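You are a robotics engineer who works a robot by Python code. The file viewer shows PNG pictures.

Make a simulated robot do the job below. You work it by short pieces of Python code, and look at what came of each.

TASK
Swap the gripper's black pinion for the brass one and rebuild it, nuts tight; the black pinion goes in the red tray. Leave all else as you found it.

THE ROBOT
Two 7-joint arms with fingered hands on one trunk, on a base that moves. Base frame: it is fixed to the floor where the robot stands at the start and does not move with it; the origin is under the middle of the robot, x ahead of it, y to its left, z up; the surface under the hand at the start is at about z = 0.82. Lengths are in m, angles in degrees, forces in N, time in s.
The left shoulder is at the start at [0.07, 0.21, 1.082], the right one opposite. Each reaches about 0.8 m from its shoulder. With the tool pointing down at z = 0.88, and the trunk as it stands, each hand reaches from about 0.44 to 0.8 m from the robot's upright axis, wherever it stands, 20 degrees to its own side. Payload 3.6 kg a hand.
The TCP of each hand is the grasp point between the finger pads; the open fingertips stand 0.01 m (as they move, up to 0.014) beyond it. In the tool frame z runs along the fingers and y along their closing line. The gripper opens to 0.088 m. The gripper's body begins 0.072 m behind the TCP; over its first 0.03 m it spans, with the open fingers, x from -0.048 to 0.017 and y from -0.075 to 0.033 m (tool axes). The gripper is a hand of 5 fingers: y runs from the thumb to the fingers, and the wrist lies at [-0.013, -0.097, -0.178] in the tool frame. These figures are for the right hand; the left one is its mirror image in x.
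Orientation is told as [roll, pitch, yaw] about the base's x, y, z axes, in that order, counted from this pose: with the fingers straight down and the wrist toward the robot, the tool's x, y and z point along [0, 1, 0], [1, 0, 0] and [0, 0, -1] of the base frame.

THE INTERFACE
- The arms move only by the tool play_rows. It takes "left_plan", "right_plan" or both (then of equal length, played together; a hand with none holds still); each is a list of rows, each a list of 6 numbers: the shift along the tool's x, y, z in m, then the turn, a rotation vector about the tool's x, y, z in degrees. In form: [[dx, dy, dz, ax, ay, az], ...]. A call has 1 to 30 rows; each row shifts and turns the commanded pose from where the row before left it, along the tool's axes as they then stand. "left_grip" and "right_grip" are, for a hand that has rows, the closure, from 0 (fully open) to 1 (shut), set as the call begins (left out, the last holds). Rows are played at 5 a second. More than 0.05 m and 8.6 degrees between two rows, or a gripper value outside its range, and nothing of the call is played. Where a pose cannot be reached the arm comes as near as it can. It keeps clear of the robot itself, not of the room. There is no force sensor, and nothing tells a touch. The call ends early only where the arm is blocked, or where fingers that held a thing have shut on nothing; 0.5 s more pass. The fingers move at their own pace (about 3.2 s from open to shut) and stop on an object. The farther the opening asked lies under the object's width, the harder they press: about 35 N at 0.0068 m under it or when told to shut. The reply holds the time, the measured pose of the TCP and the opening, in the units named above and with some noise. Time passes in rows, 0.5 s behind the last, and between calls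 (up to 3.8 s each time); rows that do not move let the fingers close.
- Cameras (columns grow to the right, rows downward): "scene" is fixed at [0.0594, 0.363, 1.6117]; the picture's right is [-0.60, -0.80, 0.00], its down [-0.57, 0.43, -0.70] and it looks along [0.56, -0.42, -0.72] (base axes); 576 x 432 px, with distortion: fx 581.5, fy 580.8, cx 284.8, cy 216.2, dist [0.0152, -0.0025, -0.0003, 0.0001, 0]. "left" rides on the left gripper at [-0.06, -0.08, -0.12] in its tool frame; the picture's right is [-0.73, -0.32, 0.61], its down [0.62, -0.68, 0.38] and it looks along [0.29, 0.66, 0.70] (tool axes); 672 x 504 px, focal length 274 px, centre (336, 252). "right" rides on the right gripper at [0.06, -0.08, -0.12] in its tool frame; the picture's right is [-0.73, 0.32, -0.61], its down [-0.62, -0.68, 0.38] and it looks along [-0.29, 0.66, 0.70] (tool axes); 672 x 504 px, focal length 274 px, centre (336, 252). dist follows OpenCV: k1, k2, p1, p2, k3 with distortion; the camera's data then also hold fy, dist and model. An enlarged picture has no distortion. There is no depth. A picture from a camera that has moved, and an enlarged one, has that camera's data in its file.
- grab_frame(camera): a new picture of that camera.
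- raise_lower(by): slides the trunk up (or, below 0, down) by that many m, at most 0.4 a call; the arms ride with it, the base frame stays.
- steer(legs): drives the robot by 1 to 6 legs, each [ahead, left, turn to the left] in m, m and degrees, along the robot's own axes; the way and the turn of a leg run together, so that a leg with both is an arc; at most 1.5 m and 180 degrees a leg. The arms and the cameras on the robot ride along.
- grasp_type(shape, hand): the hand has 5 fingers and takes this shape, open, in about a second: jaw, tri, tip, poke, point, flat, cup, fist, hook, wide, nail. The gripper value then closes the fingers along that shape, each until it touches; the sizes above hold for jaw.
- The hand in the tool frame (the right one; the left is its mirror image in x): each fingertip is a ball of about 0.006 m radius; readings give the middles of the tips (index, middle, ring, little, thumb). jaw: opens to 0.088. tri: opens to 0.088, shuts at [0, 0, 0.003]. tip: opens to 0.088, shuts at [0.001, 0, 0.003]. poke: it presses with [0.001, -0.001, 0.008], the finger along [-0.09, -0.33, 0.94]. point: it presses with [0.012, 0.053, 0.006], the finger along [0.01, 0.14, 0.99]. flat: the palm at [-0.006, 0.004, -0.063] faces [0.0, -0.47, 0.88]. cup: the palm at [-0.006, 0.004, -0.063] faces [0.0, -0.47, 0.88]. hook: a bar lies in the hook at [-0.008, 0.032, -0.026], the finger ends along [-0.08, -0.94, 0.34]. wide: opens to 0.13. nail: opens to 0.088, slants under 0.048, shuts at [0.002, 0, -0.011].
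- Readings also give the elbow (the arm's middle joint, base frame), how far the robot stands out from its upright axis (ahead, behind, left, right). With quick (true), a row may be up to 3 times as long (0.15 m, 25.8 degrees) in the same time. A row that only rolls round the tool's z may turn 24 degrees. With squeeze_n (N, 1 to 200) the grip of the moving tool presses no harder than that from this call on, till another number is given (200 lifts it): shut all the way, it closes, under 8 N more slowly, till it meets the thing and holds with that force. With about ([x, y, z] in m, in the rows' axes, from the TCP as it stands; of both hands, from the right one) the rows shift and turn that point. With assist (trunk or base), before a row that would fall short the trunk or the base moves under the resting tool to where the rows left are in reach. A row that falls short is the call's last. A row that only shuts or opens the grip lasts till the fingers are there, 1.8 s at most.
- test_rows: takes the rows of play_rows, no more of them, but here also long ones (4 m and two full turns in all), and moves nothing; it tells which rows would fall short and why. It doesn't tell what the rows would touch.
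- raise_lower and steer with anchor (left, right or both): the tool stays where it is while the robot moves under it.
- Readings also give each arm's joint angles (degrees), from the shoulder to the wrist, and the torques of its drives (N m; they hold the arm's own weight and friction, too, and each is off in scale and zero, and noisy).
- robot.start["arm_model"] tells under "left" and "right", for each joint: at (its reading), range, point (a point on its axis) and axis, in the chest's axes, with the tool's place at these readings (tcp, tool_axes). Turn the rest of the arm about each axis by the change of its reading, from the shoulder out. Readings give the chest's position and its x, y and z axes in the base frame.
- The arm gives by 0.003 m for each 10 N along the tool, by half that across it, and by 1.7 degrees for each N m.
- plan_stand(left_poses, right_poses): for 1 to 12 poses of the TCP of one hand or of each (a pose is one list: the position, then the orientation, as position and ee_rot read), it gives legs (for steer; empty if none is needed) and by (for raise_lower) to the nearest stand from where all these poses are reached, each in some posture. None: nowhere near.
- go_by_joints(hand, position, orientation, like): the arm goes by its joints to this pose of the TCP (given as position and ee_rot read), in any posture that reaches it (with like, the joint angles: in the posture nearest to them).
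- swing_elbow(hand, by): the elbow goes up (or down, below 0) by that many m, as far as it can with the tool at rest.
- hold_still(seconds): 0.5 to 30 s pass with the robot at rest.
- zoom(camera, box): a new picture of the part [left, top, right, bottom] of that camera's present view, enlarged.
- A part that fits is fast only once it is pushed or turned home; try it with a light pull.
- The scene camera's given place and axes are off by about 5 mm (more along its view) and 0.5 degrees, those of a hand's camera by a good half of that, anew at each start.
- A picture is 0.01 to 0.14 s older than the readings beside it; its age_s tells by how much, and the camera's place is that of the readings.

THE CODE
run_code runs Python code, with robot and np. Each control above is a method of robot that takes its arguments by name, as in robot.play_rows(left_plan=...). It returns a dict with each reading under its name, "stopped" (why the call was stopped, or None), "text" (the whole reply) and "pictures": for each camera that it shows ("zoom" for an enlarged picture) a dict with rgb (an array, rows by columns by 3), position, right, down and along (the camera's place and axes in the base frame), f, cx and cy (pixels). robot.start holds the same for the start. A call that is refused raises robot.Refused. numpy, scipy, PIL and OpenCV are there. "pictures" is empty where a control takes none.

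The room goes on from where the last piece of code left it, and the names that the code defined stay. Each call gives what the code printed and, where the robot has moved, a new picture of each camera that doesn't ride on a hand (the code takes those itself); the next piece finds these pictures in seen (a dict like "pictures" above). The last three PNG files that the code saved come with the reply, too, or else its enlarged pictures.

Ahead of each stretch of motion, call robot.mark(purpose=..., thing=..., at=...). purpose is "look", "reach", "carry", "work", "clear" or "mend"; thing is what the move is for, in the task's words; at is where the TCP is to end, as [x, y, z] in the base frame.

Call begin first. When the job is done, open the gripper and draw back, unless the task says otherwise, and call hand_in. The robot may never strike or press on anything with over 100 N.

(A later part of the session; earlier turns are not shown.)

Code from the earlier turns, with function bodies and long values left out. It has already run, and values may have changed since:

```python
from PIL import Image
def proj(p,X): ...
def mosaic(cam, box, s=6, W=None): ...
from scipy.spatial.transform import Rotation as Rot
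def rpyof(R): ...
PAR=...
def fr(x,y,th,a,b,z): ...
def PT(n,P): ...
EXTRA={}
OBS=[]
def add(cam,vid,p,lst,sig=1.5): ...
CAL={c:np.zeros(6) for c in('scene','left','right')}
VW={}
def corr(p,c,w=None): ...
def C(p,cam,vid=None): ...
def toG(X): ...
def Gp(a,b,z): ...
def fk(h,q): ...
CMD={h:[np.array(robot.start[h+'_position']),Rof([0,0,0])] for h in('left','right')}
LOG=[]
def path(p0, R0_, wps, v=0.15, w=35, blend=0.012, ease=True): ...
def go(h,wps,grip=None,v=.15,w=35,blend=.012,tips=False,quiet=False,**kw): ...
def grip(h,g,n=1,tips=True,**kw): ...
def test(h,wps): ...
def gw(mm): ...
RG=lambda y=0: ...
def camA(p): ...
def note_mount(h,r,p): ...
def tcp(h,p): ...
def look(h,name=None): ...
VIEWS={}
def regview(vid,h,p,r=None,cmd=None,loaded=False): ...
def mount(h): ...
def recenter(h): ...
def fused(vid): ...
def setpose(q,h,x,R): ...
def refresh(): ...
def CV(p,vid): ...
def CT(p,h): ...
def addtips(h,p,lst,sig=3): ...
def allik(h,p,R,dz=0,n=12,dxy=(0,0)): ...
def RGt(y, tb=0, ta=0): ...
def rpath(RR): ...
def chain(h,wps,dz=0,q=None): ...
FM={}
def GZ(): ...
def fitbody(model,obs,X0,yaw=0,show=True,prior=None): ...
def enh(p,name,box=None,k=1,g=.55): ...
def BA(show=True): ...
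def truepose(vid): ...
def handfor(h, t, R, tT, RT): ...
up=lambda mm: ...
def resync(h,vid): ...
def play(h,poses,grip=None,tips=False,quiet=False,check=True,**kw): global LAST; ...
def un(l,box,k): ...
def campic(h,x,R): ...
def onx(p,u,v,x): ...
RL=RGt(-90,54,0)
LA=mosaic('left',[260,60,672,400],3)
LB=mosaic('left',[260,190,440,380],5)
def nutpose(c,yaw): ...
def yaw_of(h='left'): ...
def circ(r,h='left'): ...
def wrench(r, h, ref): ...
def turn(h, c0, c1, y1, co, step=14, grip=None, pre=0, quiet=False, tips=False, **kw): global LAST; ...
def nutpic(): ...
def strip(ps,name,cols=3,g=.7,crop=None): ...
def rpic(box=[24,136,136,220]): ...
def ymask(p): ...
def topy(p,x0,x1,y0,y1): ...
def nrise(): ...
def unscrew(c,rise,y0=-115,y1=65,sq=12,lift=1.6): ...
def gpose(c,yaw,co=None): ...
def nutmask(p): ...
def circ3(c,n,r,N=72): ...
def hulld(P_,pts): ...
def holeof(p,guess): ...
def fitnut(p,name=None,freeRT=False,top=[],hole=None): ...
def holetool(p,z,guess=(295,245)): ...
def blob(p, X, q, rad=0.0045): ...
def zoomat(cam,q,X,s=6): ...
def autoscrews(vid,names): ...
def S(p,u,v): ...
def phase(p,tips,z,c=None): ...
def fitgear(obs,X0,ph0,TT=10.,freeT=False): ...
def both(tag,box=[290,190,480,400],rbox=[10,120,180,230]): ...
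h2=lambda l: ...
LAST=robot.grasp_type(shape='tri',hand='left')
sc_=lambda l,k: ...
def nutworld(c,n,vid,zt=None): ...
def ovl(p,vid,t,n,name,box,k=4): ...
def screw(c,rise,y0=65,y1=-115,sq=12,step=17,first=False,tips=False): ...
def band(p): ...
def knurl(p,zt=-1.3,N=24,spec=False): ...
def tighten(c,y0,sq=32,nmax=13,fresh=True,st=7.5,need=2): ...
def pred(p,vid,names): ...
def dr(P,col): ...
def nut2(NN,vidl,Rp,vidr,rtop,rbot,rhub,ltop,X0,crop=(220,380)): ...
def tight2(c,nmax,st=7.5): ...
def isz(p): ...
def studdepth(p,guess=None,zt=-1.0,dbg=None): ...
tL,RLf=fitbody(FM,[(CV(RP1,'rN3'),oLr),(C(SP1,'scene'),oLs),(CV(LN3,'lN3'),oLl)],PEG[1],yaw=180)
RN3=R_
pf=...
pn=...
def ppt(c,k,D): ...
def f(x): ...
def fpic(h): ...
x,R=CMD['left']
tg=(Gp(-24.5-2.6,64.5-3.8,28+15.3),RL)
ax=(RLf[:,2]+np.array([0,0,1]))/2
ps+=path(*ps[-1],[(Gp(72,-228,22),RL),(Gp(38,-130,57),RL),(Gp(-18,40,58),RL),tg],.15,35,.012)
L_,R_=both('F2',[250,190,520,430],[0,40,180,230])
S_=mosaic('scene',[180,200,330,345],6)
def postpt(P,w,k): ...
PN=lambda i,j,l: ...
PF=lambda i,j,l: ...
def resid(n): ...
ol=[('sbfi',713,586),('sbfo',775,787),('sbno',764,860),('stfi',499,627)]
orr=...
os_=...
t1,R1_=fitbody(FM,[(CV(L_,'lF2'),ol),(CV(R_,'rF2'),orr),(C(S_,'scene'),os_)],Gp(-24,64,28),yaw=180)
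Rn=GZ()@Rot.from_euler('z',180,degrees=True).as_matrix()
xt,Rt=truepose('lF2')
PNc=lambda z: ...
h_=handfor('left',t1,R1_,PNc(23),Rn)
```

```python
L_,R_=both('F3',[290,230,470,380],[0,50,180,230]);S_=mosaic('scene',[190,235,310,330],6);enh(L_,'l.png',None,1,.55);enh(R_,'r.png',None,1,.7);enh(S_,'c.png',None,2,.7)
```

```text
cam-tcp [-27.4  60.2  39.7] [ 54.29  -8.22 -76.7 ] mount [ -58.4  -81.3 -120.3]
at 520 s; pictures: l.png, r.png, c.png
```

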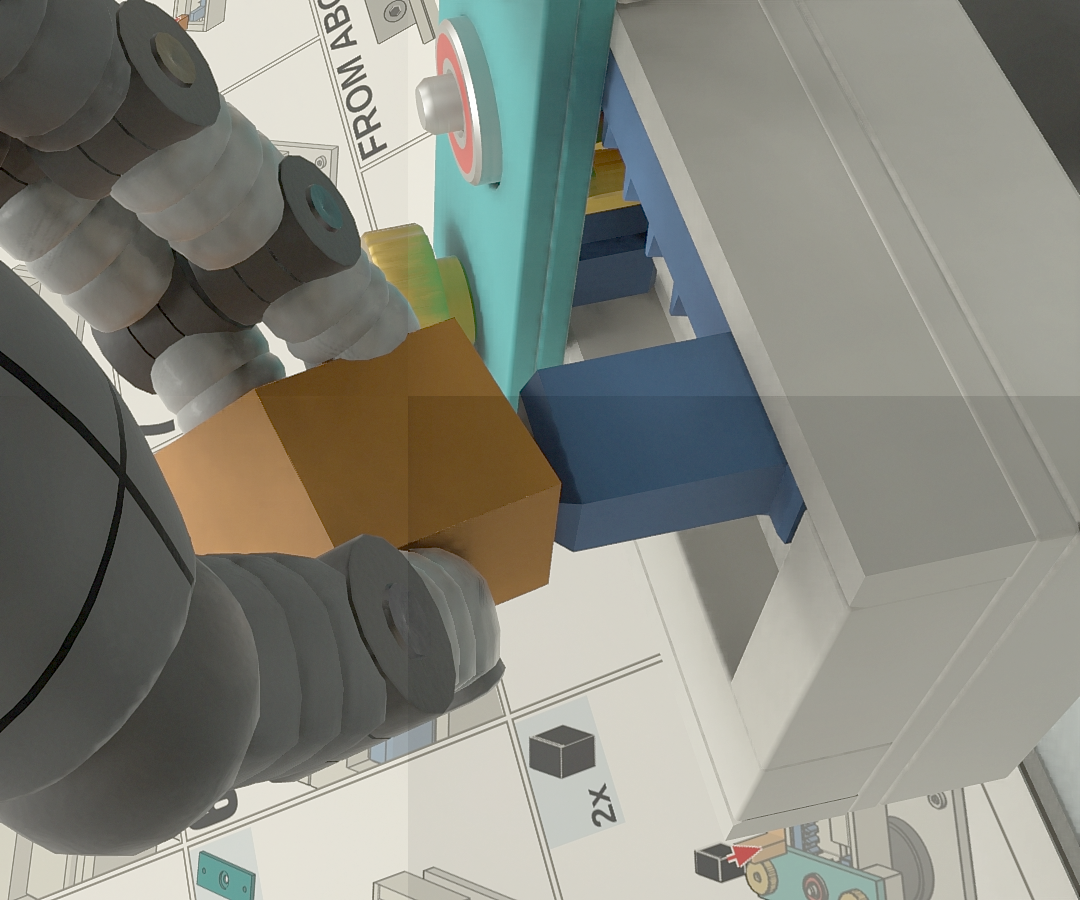

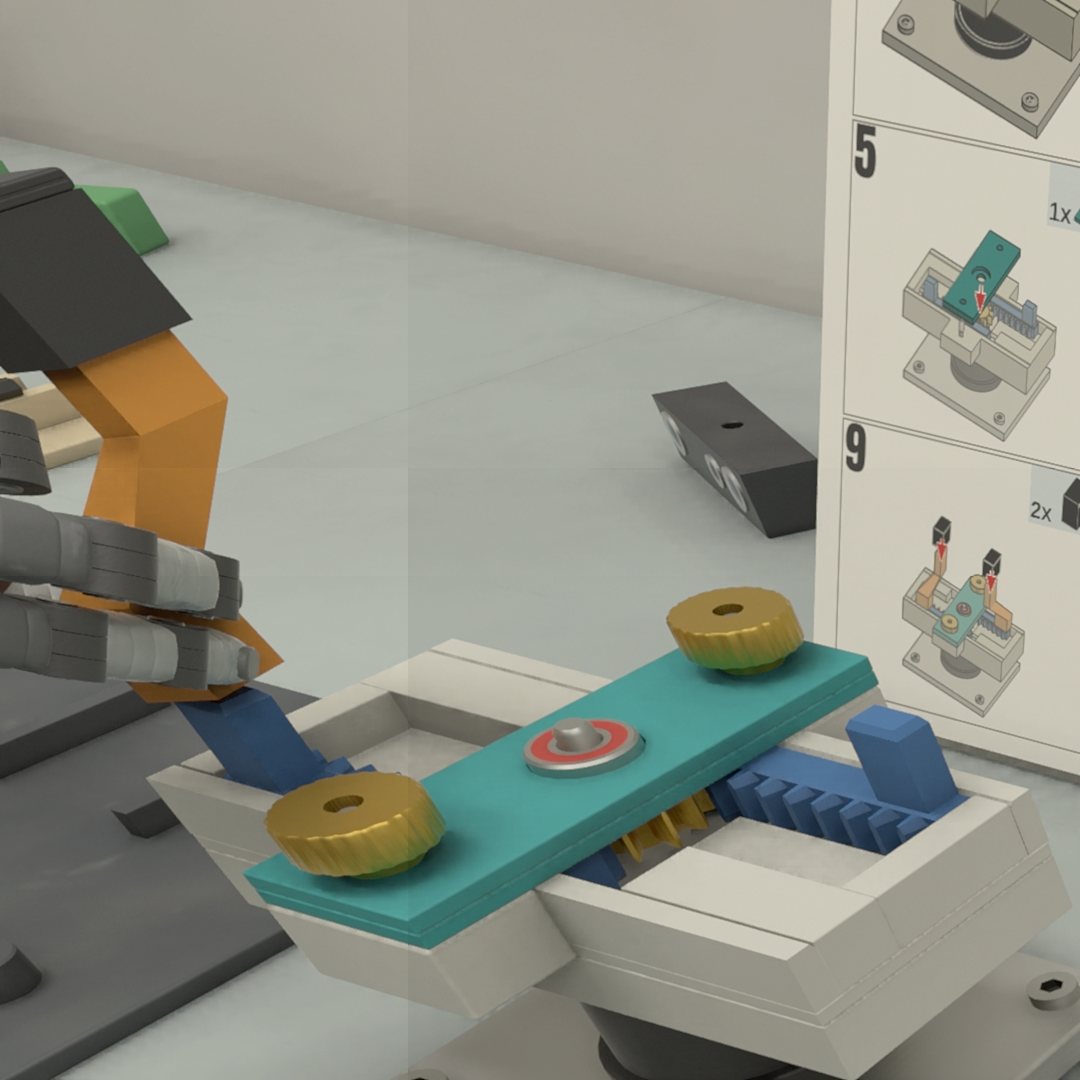

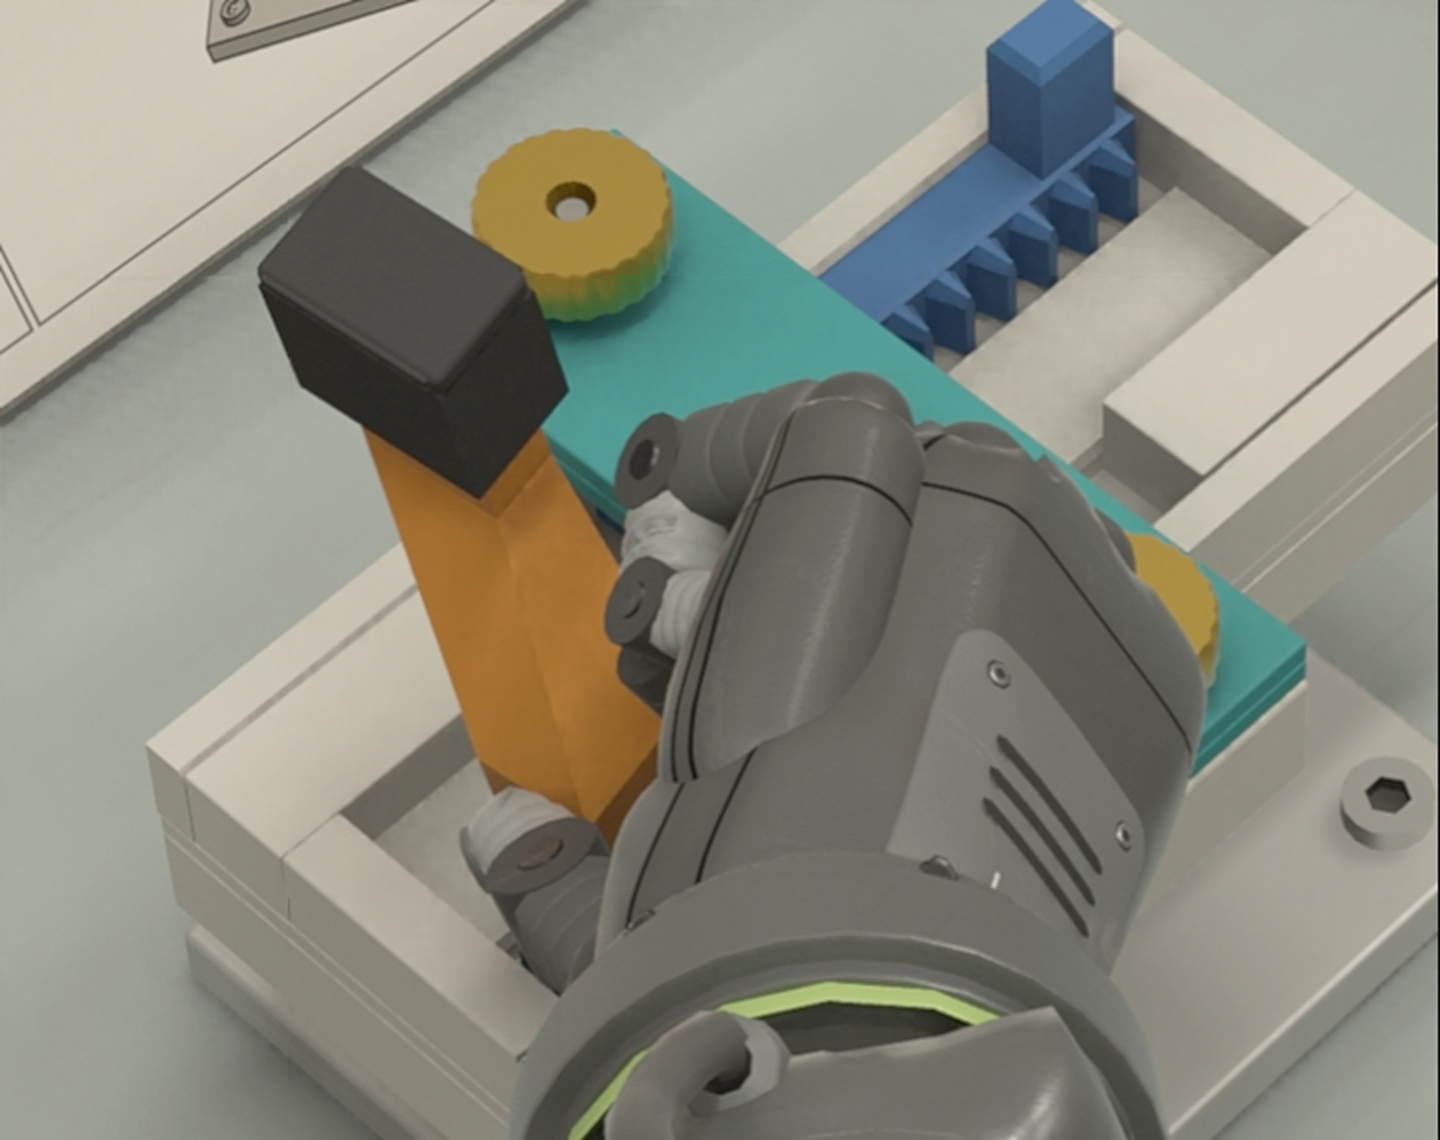

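```python
add('left','lF3',L_,[(PN(-1,-1,'s'),539,370),(PN(-1,1,'s'),581,503),(PN(1,1,'s'),573,551),(PN(-1,1,'b'),779,462),(PN(1,1,'b'),767,514),(('body',-1,1),865,575),(('body',1,1),725,840),('sh2',423,105)])
add('right','rF3',R_,[(('body',1,1),452,638),(('body',1,-1),1028,789),(('body',-1,1),147,778),(('body',-1,-1),788,960),(('screw',1,-1),1052,986),('sh2',571,724)])
BA(False);resid(14)
ol=[('sbfi',454,317),('sbfo',561,483),('sbno',548,583),('stfi',257,391)]
orr=[('pbfi',74,368),('pbni',192,319),('psni',80,188),('nbfo',104,439),('nbfi',139,435),('nbni',228,399),('sbni',284,661),('sbfo',145,702),('sbfi',214,700)]
os_=sc_([('pbno',300,385),('pbfo',479,498),('pbfi',568,390),('psno',261,286),('psfo',439,396),('psfi',534,291),('nbfo',497,517),('nbfi',552,452),('stno',479,760),('stfo',595,823)],2)
t2,R2_=fitbody(FM,[(CV(L_,'lF3'),ol),(CV(R_,'rF3'),orr),(C(S_,'scene'),os_)],Gp(-24,64,24),yaw=180)
xt,Rt=truepose('lF3');print('hand true',toG(xt),'cmd',toG(CMD['left'][0]))
print('tips in socket frame',((np.array(LAST['left_fingertips'])[[0,1,4]]@Rt.T+xt-t2)@R2_*1000).round(1).tolist())
print([toG(t2+R2_@np.array(FM[k])/1e3).tolist() for k in('sbno','sbni','sbfo','sbfi')])
```

```text
[[-1, 1], [1, 1], [0, 0], [6, 1], [-1, -3], [1, 0], [0, 0], [-1, 0], [0, 0], [1, 0], [0, 0], [-1, 0], [0, 0], [0, 0]]
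pose [-24.6  61.9  23.1] rot [-11.9  -2.7   7.3] res [0, 0, -1, 1, 0, 0, -10, 0, -2, -1, 2, 0, 2, -2, 0, 0, 3, 1, 2, -1, -1, 1, 1, -1, 4, -2, 1, 3, 1, 2, 1, 1, -1, 2, 2, 3, 0, -1, 1, 4, 0, 3, 1, 1, -4, 4]
hand true [-27.   59.2  39.7] cmd [-26.2  57.6  41. ]
tips in socket frame [[4.2, 13.9, 7.6], [-4.8, 13.5, 19.3], [0.3, -13.1, 14.3]]
[[-17.9, 72.8, 21.3], [-15.4, 53.0, 25.5], [-33.8, 70.7, 20.7], [-31.3, 50.9, 25.0]]
at 520 s; pictures: none, as the robot has not moved
```

```python
def tp(r,h): return (np.array(r[h+'_fingertips'])[[0,1,4]]*1000).round(1).tolist()
def fpic(h): return robot.zoom(camera=h,box=[300,250,440,355] if h=='left' else [232,250,372,355])['pictures']['zoom']
ps=[fpic('left')]
for i in range(2):
    LAST=robot.hold_still(seconds=.5);print(LAST['clock'],tp(LAST,'left'),LAST['left_width']);ps.append(fpic('left'))
strip(ps,'s4.png',g=.5);Image.open('s4.png').save('a.png')
```

```text
520.4 [[-7.0, 8.8, 3.6], [8.3, 6.4, 3.2], [-1.7, -18.8, 2.3]] 0.0105
520.9 [[-7.0, 8.8, 3.6], [8.3, 6.4, 3.2], [-1.1, -19.1, 2.7]] 0.0107
at 521 s; pictures: scene
```

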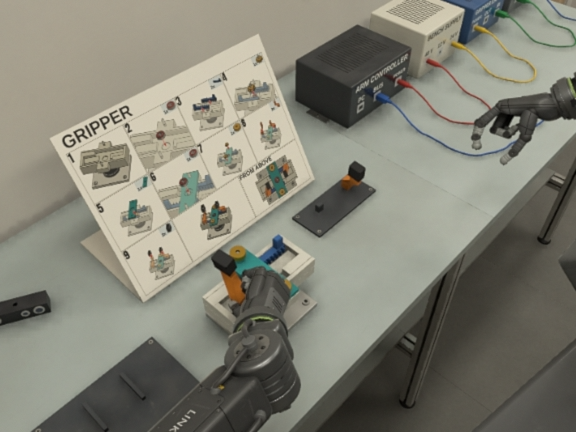

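View /workdir/runs/start0/s4.png

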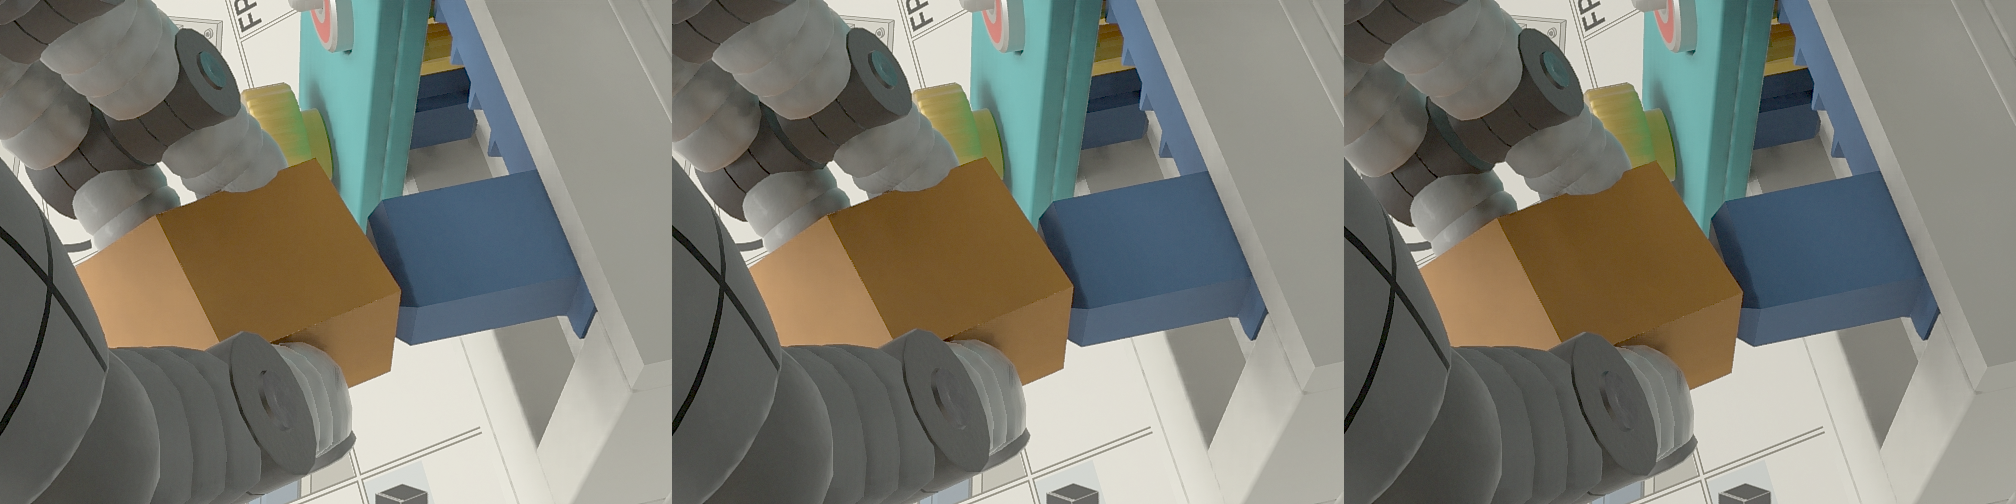

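```python
for k in FM:
    if k.startswith('st'): FM[k][2]=20.3
Rpart=Rot.from_rotvec(Rot.from_matrix(R2_@Rn.T).as_rotvec()*.12).as_matrix()@Rn
h_=handfor('left',t2,R2_,PNc(21.5),Rpart);print(toG(h_[0]),rpyof(h_[1]).round(1))
go('left',[h_],v=.02,w=15,tips=True)
def views(tag):
    global L_,R_,S_
    L_,R_=both(tag,[290,230,470,380],[0,50,180,230]);S_=mosaic('scene',[190,225,330,335],6);enh(L_,'l.png',None,1,.55);enh(R_,'r.png',None,1,.7);enh(S_,'c.png',None,1,.7)
views('F4')
```

```text
[-25.9  56.7  38.4] [ 52.    2.1 -82.9]
left t 522.5 G [-27.5  57.9  37. ] rot [52.0, 2.0, -83.1] err [-1.6  1.2 -1.4] [ 0.  -0.1 -0.2] w 0.0107 
  tips [[-7.2, 7.2, 3.8], [8.3, 6.4, 3.2], [21.5, -3.8, -54.6], [30.8, -4.2, -59.6], [0.8, -20.0, 2.5]] 
  q [93.1, 62.0, -95.6, 138.0, 39.5, -46.7, -4.8] tq [10.04, -0.75, 5.56, -0.2, -0.37, 0.37, -0.01] elbow [0.2412, 0.4672, 1.0859] chest [0.002, -0.0004, 1.0784]
  cam-tcp [-27.4  57.6  37.8] [ 52.14   1.9  -83.17] mount [ -58.6  -79.6 -120.4]
at 523 s; pictures: scene, l.png, r.png, c.png
```

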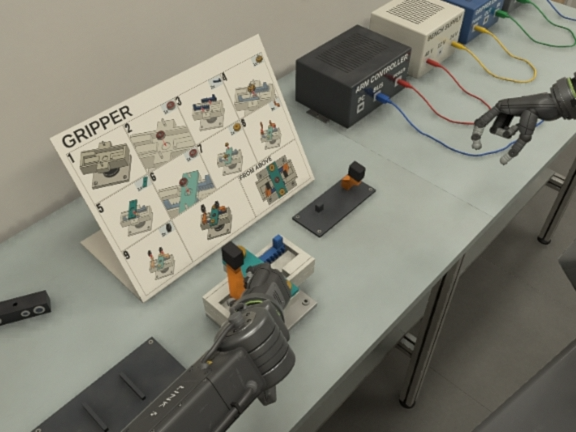

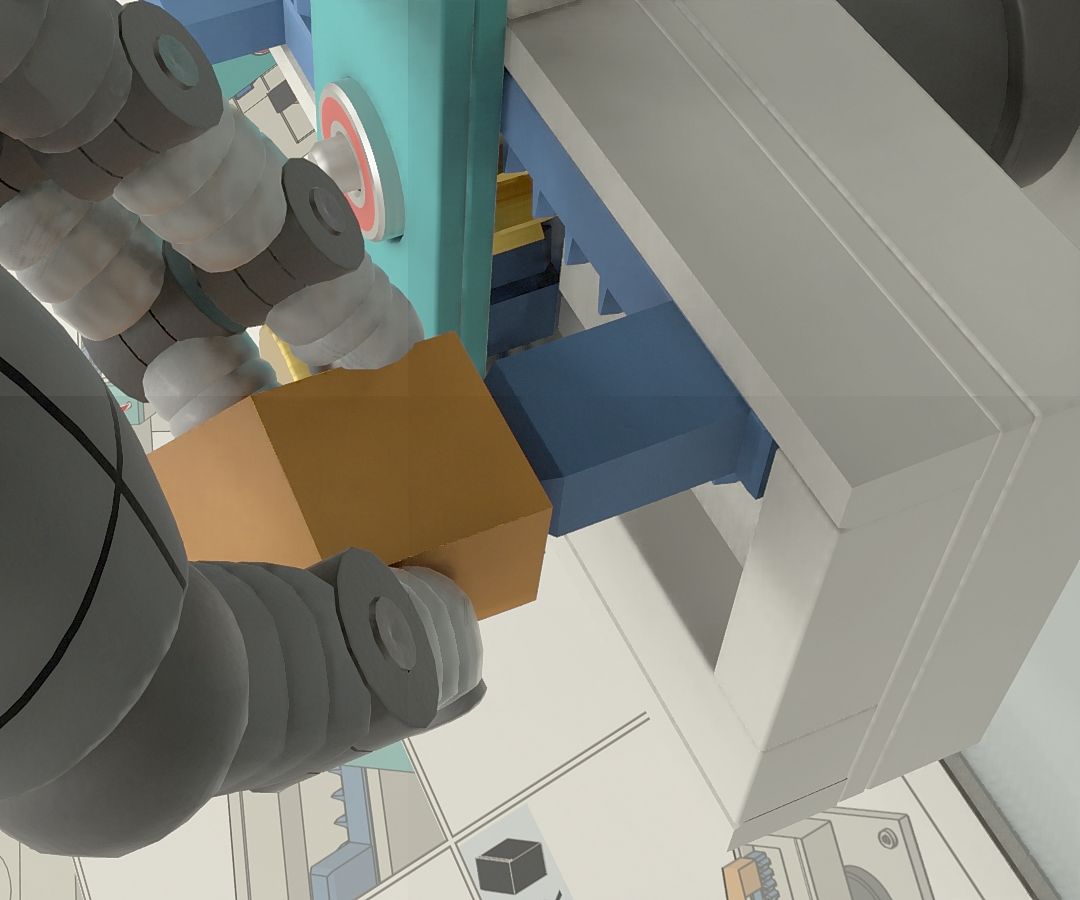

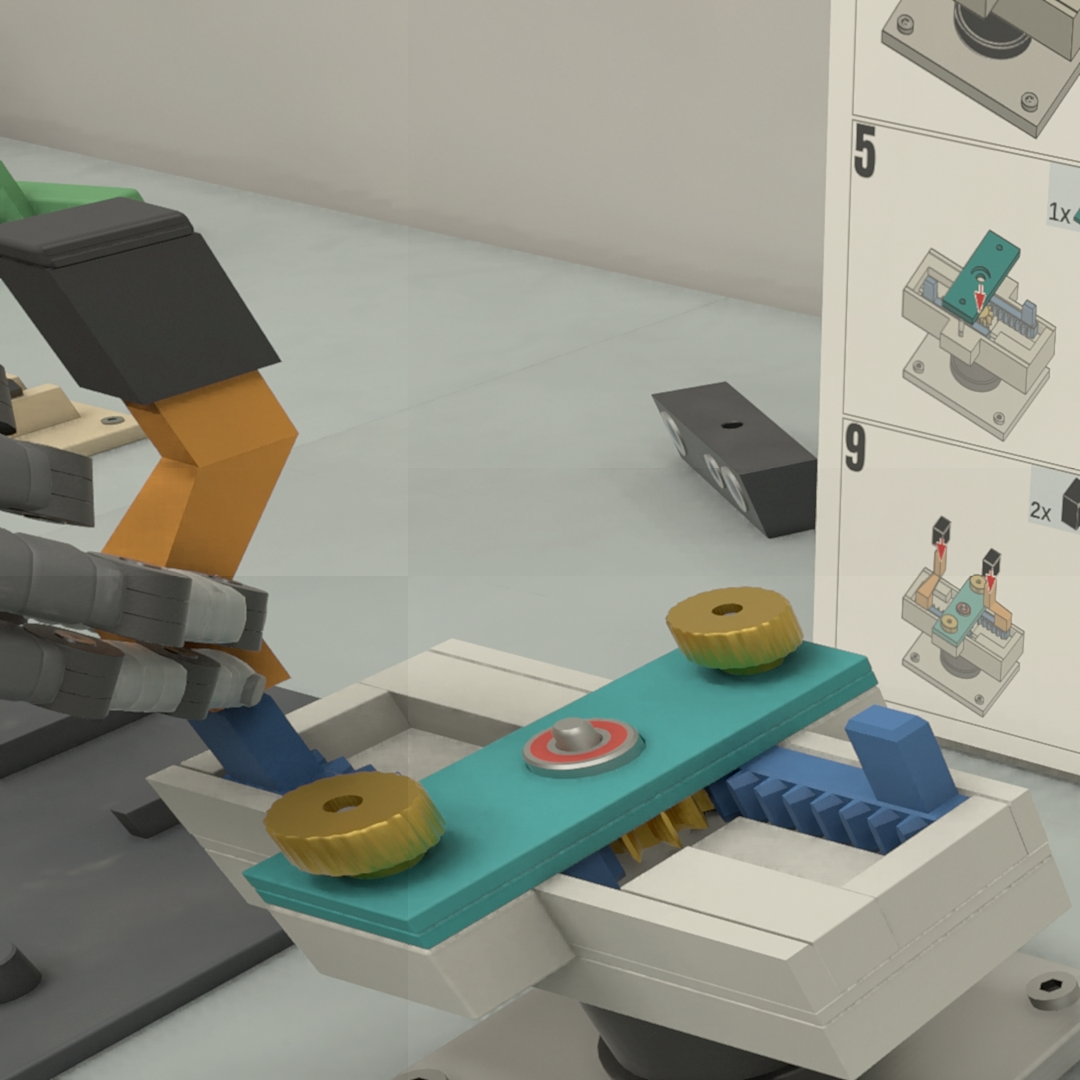

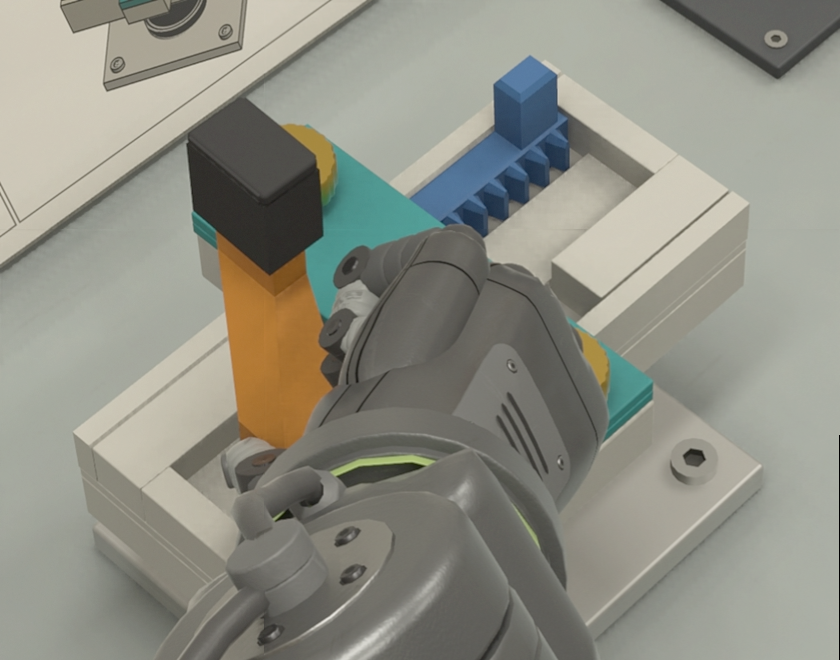

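```python
add('left','lF4',L_,[(PN(-1,-1,'s'),496,361),(PN(-1,1,'s'),562,478),(PN(1,1,'s'),556,536),(PN(-1,1,'b'),750,410),(PN(1,1,'b'),734,472),(('body',-1,1),851,486),(('body',1,1),728,850)])
BA(False);resid(7)
ol=[('sbfi',454,331),('sbfo',551,507),('sbno',536,599),('stfi',251,396)]
orr=[('pbfo',80,386),('pbfi',143,405),('pbni',281,361),('psni',201,234),('nbfo',162,458),('nbfi',196,466),('nbni',298,434),('sbni',290,677)]
os_=[('pbno',194,209),('pbfo',270,274),('pbfi',322,232),('psno',188,141),('psfo',265,207),('psfi',319,167)]
t3,R3_=fitbody(FM,[(CV(L_,'lF4'),ol),(CV(R_,'rF3'),orr),(C(S_,'scene'),os_)],Gp(-24,64,24),yaw=180);print(toG(PNc(0)))
```

```text
[[0, 1], [2, -1], [1, 0], [-2, 0], [-1, -1], [2, 0], [-1, 1]]
pose [-23.7  64.   21.8] rot [ 0.3 -0.7 -1.9] res [-1, 0, 0, 1, 0, 0, -1, 0, 1, 0, 2, -1, 1, 0, -1, -3, 0, -1, 4, 2, 2, 0, -1, 1, 1, 3, 0, 1, 2, 4, 0, 3, 0, 1, 1, 1]
[-24.4  64.    0. ]
at 523 s; pictures: none, as the robot has not moved
```

```python
Rpart=Rot.from_rotvec(Rot.from_matrix(R3_@Rn.T).as_rotvec()*.35).as_matrix()@Rn
x,R=handfor('left',t3,R3_,PNc(21.8)+GZ()@[.0001,0,0],Rpart);XI,RI_=x,R
play('left',[(x-up(z),R) for z in(.5,1.7,3,4.5,6.5,8.5,10.5)],tips=True)
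views('F5')
```

```text
left t 524.3 G [-28.6  59.6  27.8] rot [51.5, 2.3, -81.7] err [-2.4  2.9 -0.1] [-0.   0.4  0. ] w 0.0107 
  tips [[-7.2, 7.2, 3.8], [8.3, 6.4, 3.2], [21.5, -3.8, -54.6], [30.8, -4.2, -59.6], [0.8, -20.0, 2.5]] 
  q [91.3, 61.2, -95.7, 138.0, 36.7, -48.4, -2.5] tq [9.33, -0.74, 5.38, 0.16, -0.54, 0.38, 0.05] elbow [0.244, 0.4654, 1.0807] chest [0.002, -0.0004, 1.0784]
  cam-tcp [-28.1  58.1  26.6] [ 51.57   2.24 -81.81] mount [ -59.6  -78.4 -119. ]
at 524 s; pictures: scene, l.png, r.png, c.png
```

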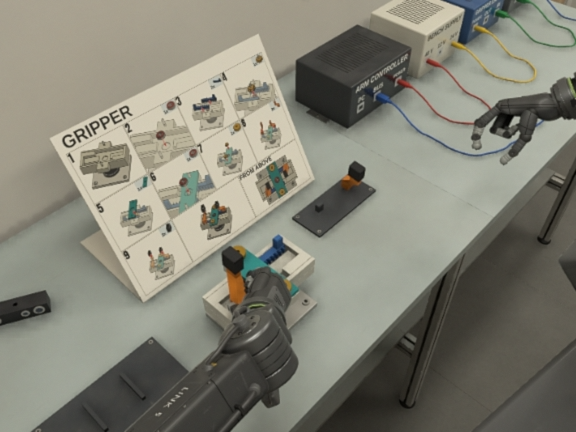

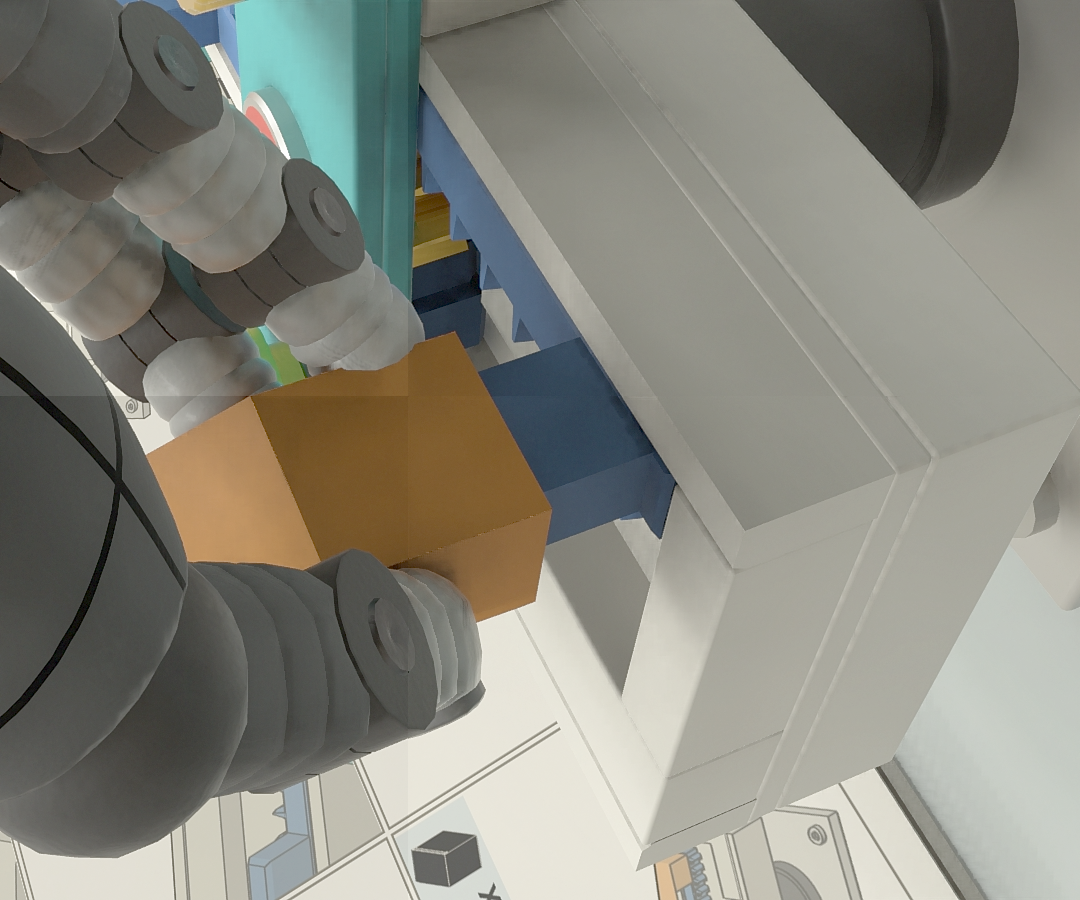

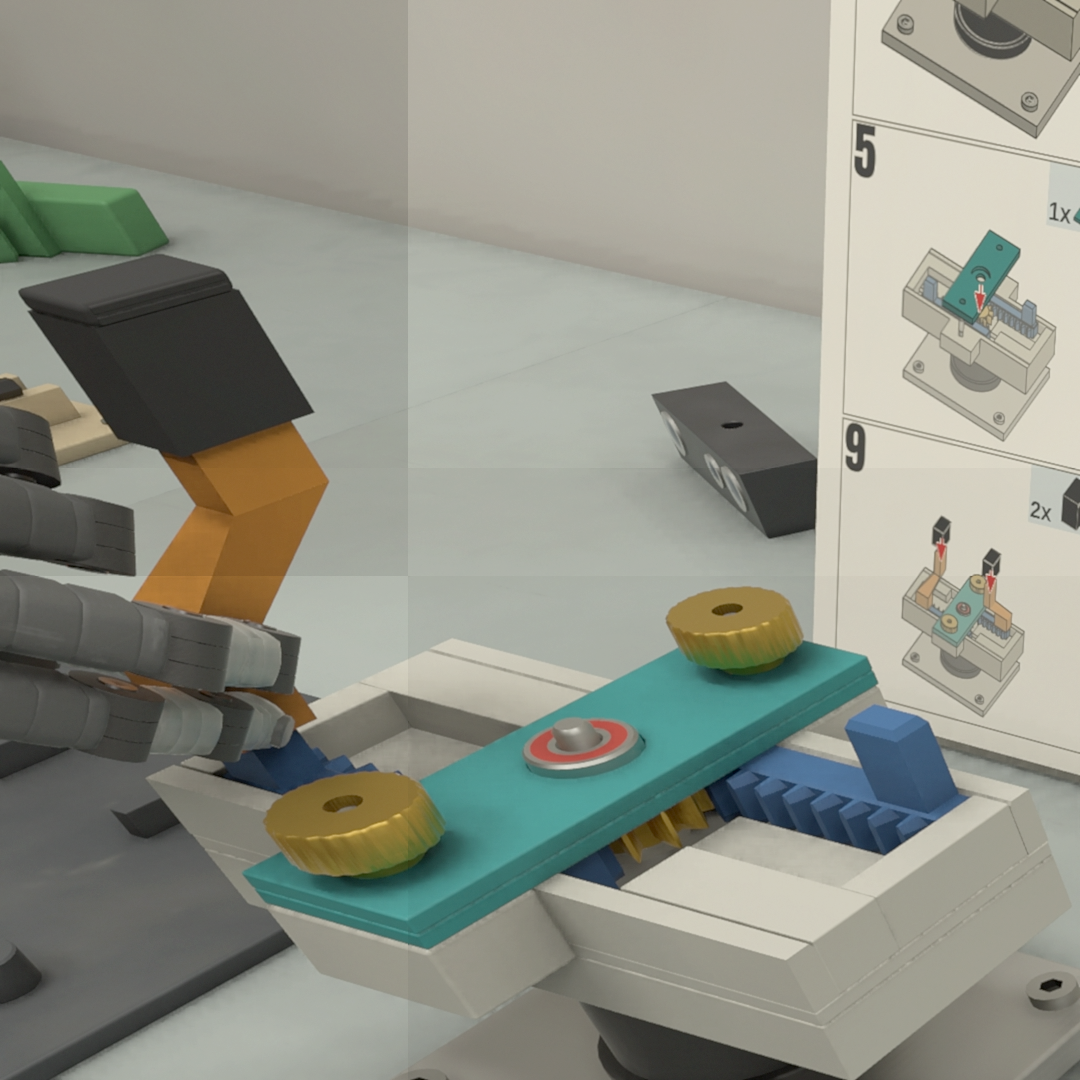

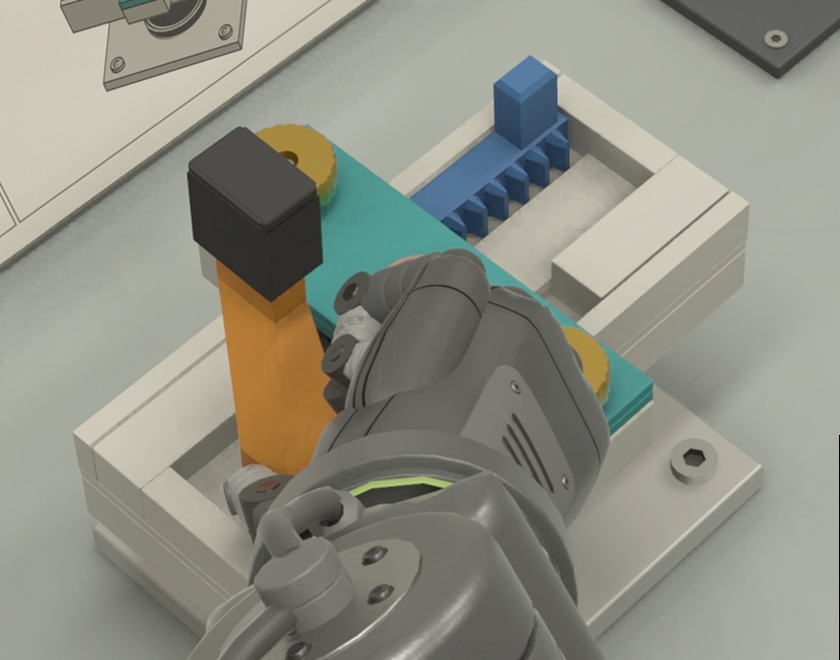

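```python
robot.mark(purpose='work',thing='left finger',at=(XI-up(23.5)).tolist())
play('left',[(XI-up(z),RI_) for z in(12.5,14.5,16.5,18.2,19.7,21.2,22.5,23.5)],tips=True,grip=1,squeeze_n=24)
views('F6')
```

```text
left t 526.1 G [-28.5  57.4  17.2] rot [51.9, 1.9, -81.7] err [-2.3  0.7  2.3] [ 0.4 -0.   0. ] w 0.009 
  tips [[-8.7, 6.2, 2.3], [7.0, 6.6, 3.3], [21.5, -3.8, -54.6], [30.8, -4.2, -59.6], [0.8, -20.0, 2.5]] 
  q [89.2, 61.0, -96.0, 138.0, 33.4, -48.2, -1.3] tq [5.68, -0.39, 2.35, 1.69, 0.81, 0.22, 0.23] elbow [0.2447, 0.464, 1.0751] chest [0.0016, -0.0003, 1.0785]
  cam-tcp [-28.4  58.4  16.9] [ 51.86   2.08 -81.53] mount [ -59.   -80.  -120.4]
at 526 s; pictures: scene, l.png, r.png, c.png
```

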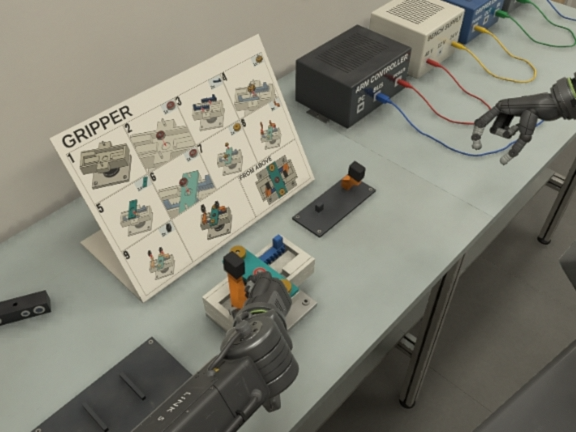

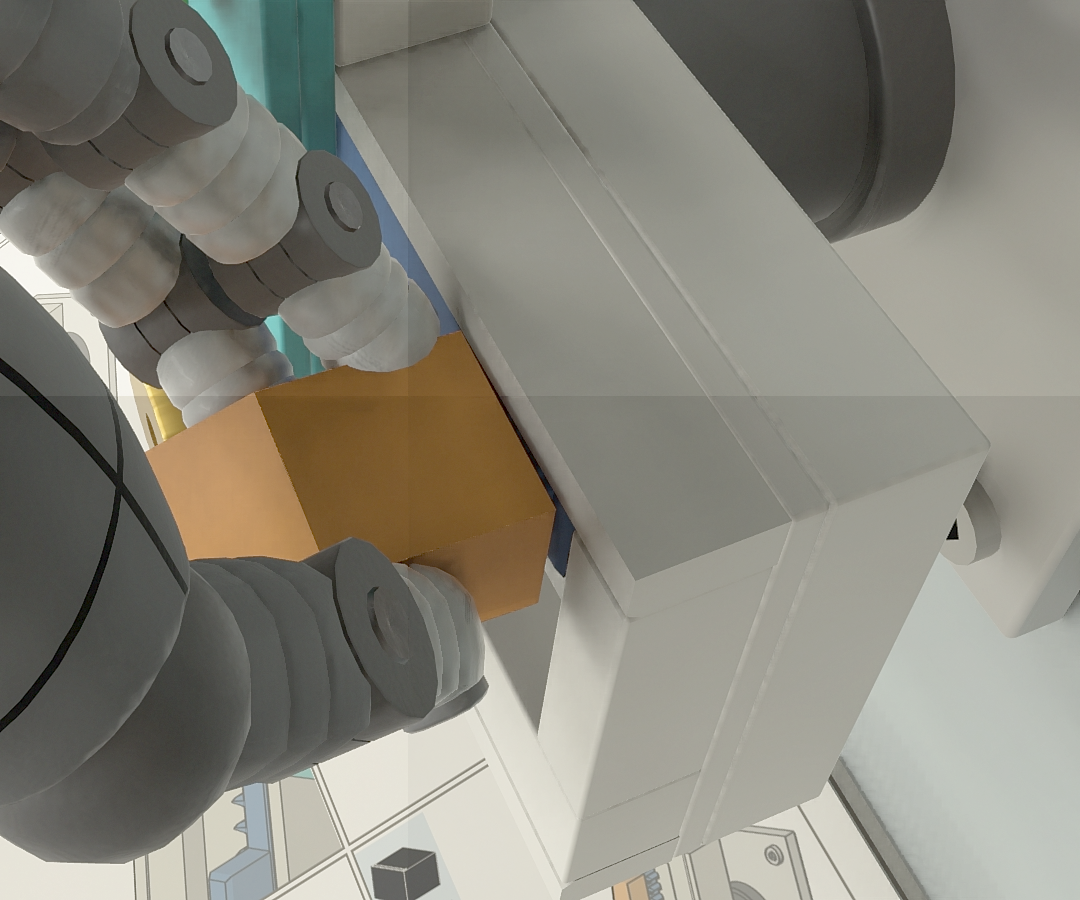

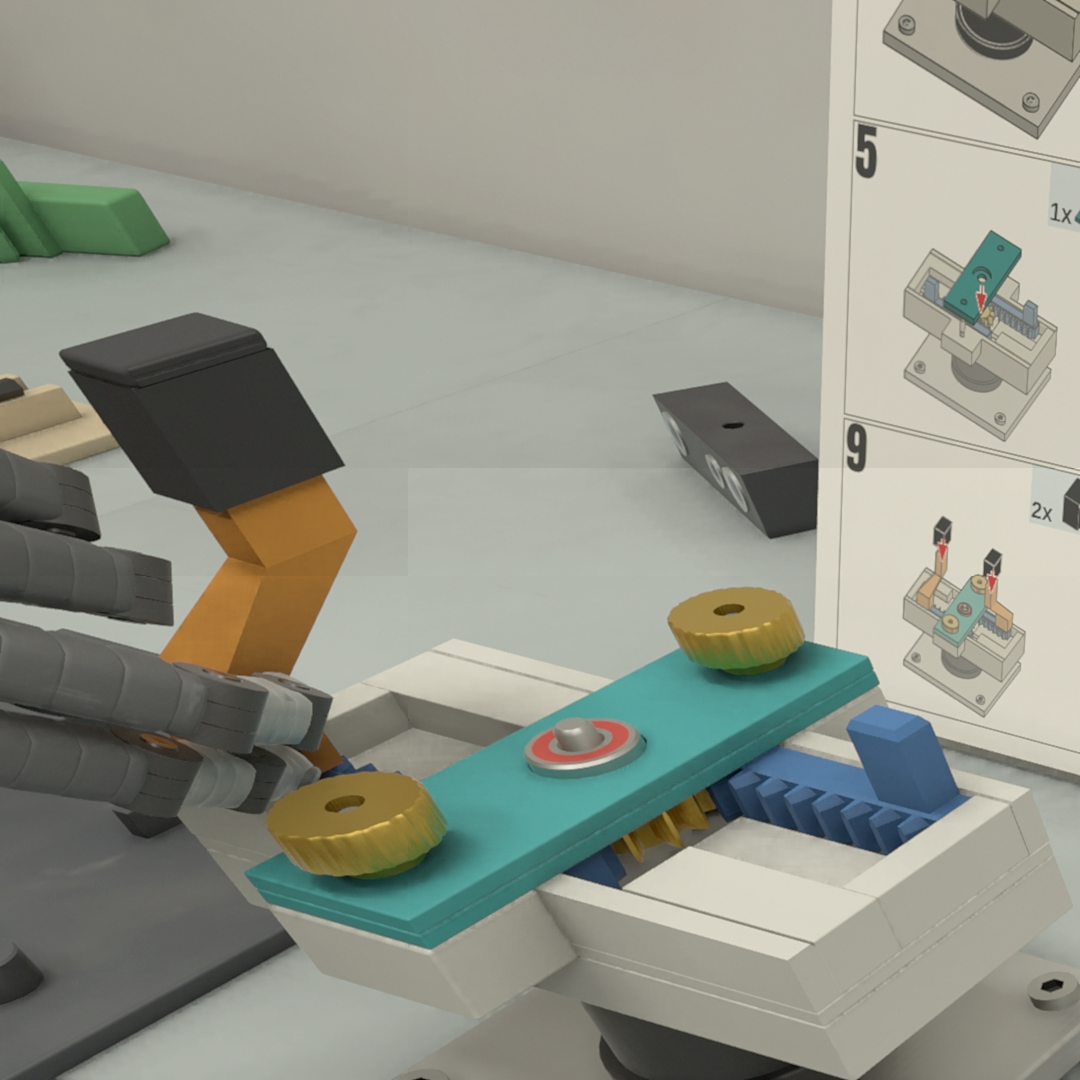

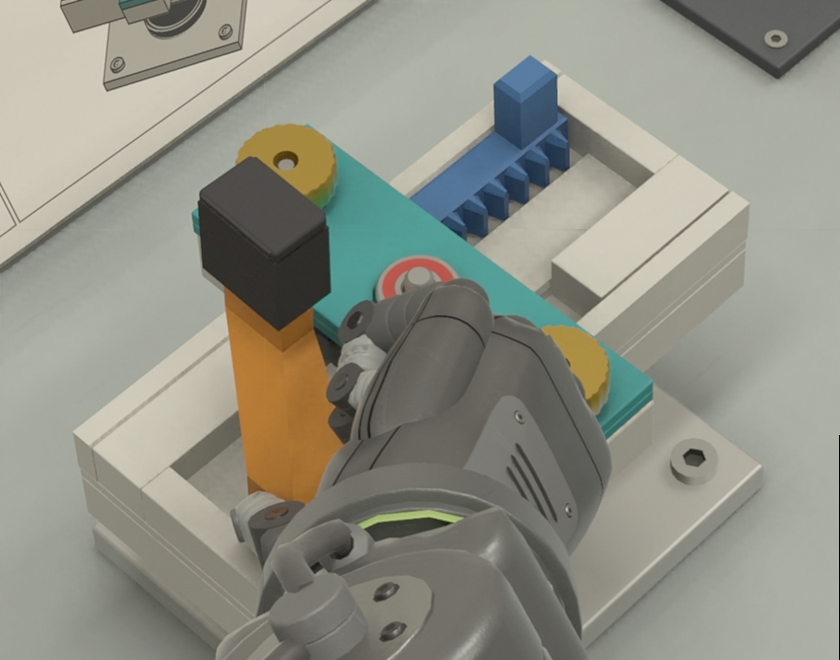

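```python
add('left','lF6',L_,[(('body',-1,1),637,580),(('body',1,1),558,901)])
add('right','rF6',R_,[(('body',1,1),454,638),(('body',1,-1),1029,789),(('body',-1,-1),790,960),(('screw',1,-1),1053,986),('sh2',572,724)])
BA(False);resid(7)
ol=[('sbfi',461,331),('sbfo',555,509),('sbno',539,602),('stfi',255,393)]
orr=[('pbfo',154,493),('pbfi',217,513),('pbni',345,464),('psni',273,348),('psfi',135,388),('psfo',68,371),('nbfo',229,558),('nbfi',265,568),('nbni',357,532),('sbni',344,762)]
os_=[('pbno',202,265),('pbfo',277,330),('pbfi',330,290),('psno',199,198),('psfo',274,263),('psfi',329,222)]
t4,R4_=fitbody(FM,[(CV(L_,'lF6'),ol),(CV(R_,'rF6'),orr),(C(S_,'scene'),os_)],Gp(-24,64,0),yaw=180)
print(list(VIEWS))
def force(h,r0,r1):
    q=np.array(r1[h+'_joint angles'],float);J=np.array([(fk(h,q+.01*np.eye(7)[i])[0]-fk(h,q)[0])/np.radians(.01) for i in range(7)])
    d=np.array(r1[h+'_joint torques'])-r0[h+'_joint torques'];w=np.array([1,1,1,1,4,4,4.])
    return (GZ().T@np.linalg.lstsq(J*w[:,None],d*w,rcond=None)[0]).round(1)
print('force on part',force('left',LOG[-2][2],LOG[-1][2]));print('removal',force('left',LOG[17][2],LOG[18][2]),force('left',LOG[17][2],LOG[19][2]))
enh(LB,'a.png',None,1,.55)
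```

```text
[[-1, -2], [0, 4], [0, 0], [1, 0], [-1, 0], [0, 0], [0, 0]]
pose [-24.7  64.6   1.5] rot [ 1.5 -0.4 -1. ] res [-1, 0, 0, 3, 0, -2, 1, 0, 0, -1, 2, -2, 0, 1, 0, -2, 1, 0, 0, -3, -1, -2, 2, 0, 2, -1, -2, -1, 2, 4, 2, 1, 2, 2, 0, 4, 1, 2, 0, 3]
['r0', 'l0', 'rA', 'rB', 'rC', 'rD', 'rE', 'rF', 'rG', 'rH', 'rI', 'rJ', 'rK', 'rL', 'rR', 'lA', 'lB', 'lC', 'lD', 'lE', 'lF', 'lG', 'lH', 'lI', 'lJ', 'lK', 'lL', 'lM', 'lN', 'lO', 'lP', 'lQ', 'lR', 'lS', 'lT', 'lU', 'lV', 'lW', 'lX', 'rX', 'lY', 'rY', 'lZ', 'rZ', 'lZ2', 'rZ2', 'lZ3', 'rZ3', 'rz', 'lc1', 'rc1', 'lc2', 'rc2', 'ln1', 'rn1', 'lN2', 'rN2', 'lN3', 'rN3', 'rp1', 'lF1', 'rF1', 'lF2', 'rF2', 'lF3', 'rF3', 'lF4', 'rF4', 'lF5', 'rF5', 'lF6', 'rF6']
force on part [-5.3  1.7 -6. ]
removal [-3.2  2.9 -7.6] [-0.5  0.2  2.5]
at 526 s; pictures: a.png
```

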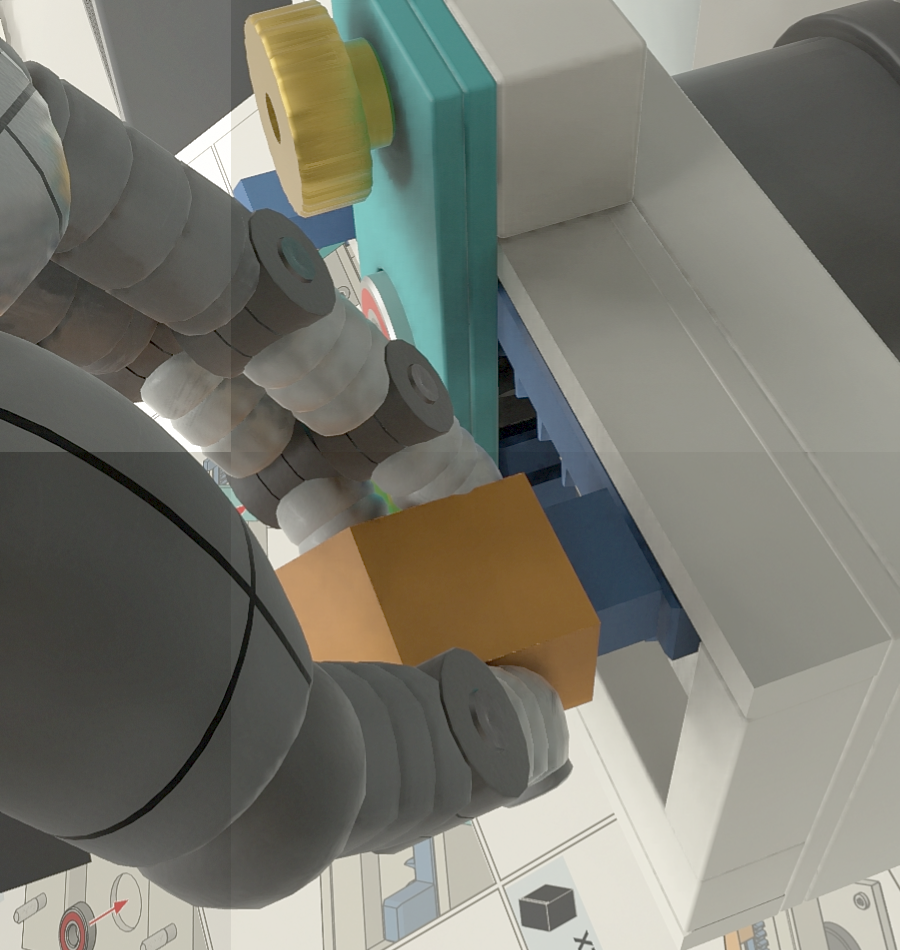

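```python
enh(LA,'a.png',None,1,.55);print(toG(np.array(LA['position'])),[(v,toG(np.array(VIEWS[v]['cam']['position']))) for v in('lA','lB','lC')])
```

```text
[-180.8  135.7   52.9] [('lA', array([-180.8,  135.7,   52.9])), ('lB', array([-157.6,  133.4,   38.4])), ('lC', array([-157.1,  134.8,   46.4]))]
at 526 s; pictures: a.png
```

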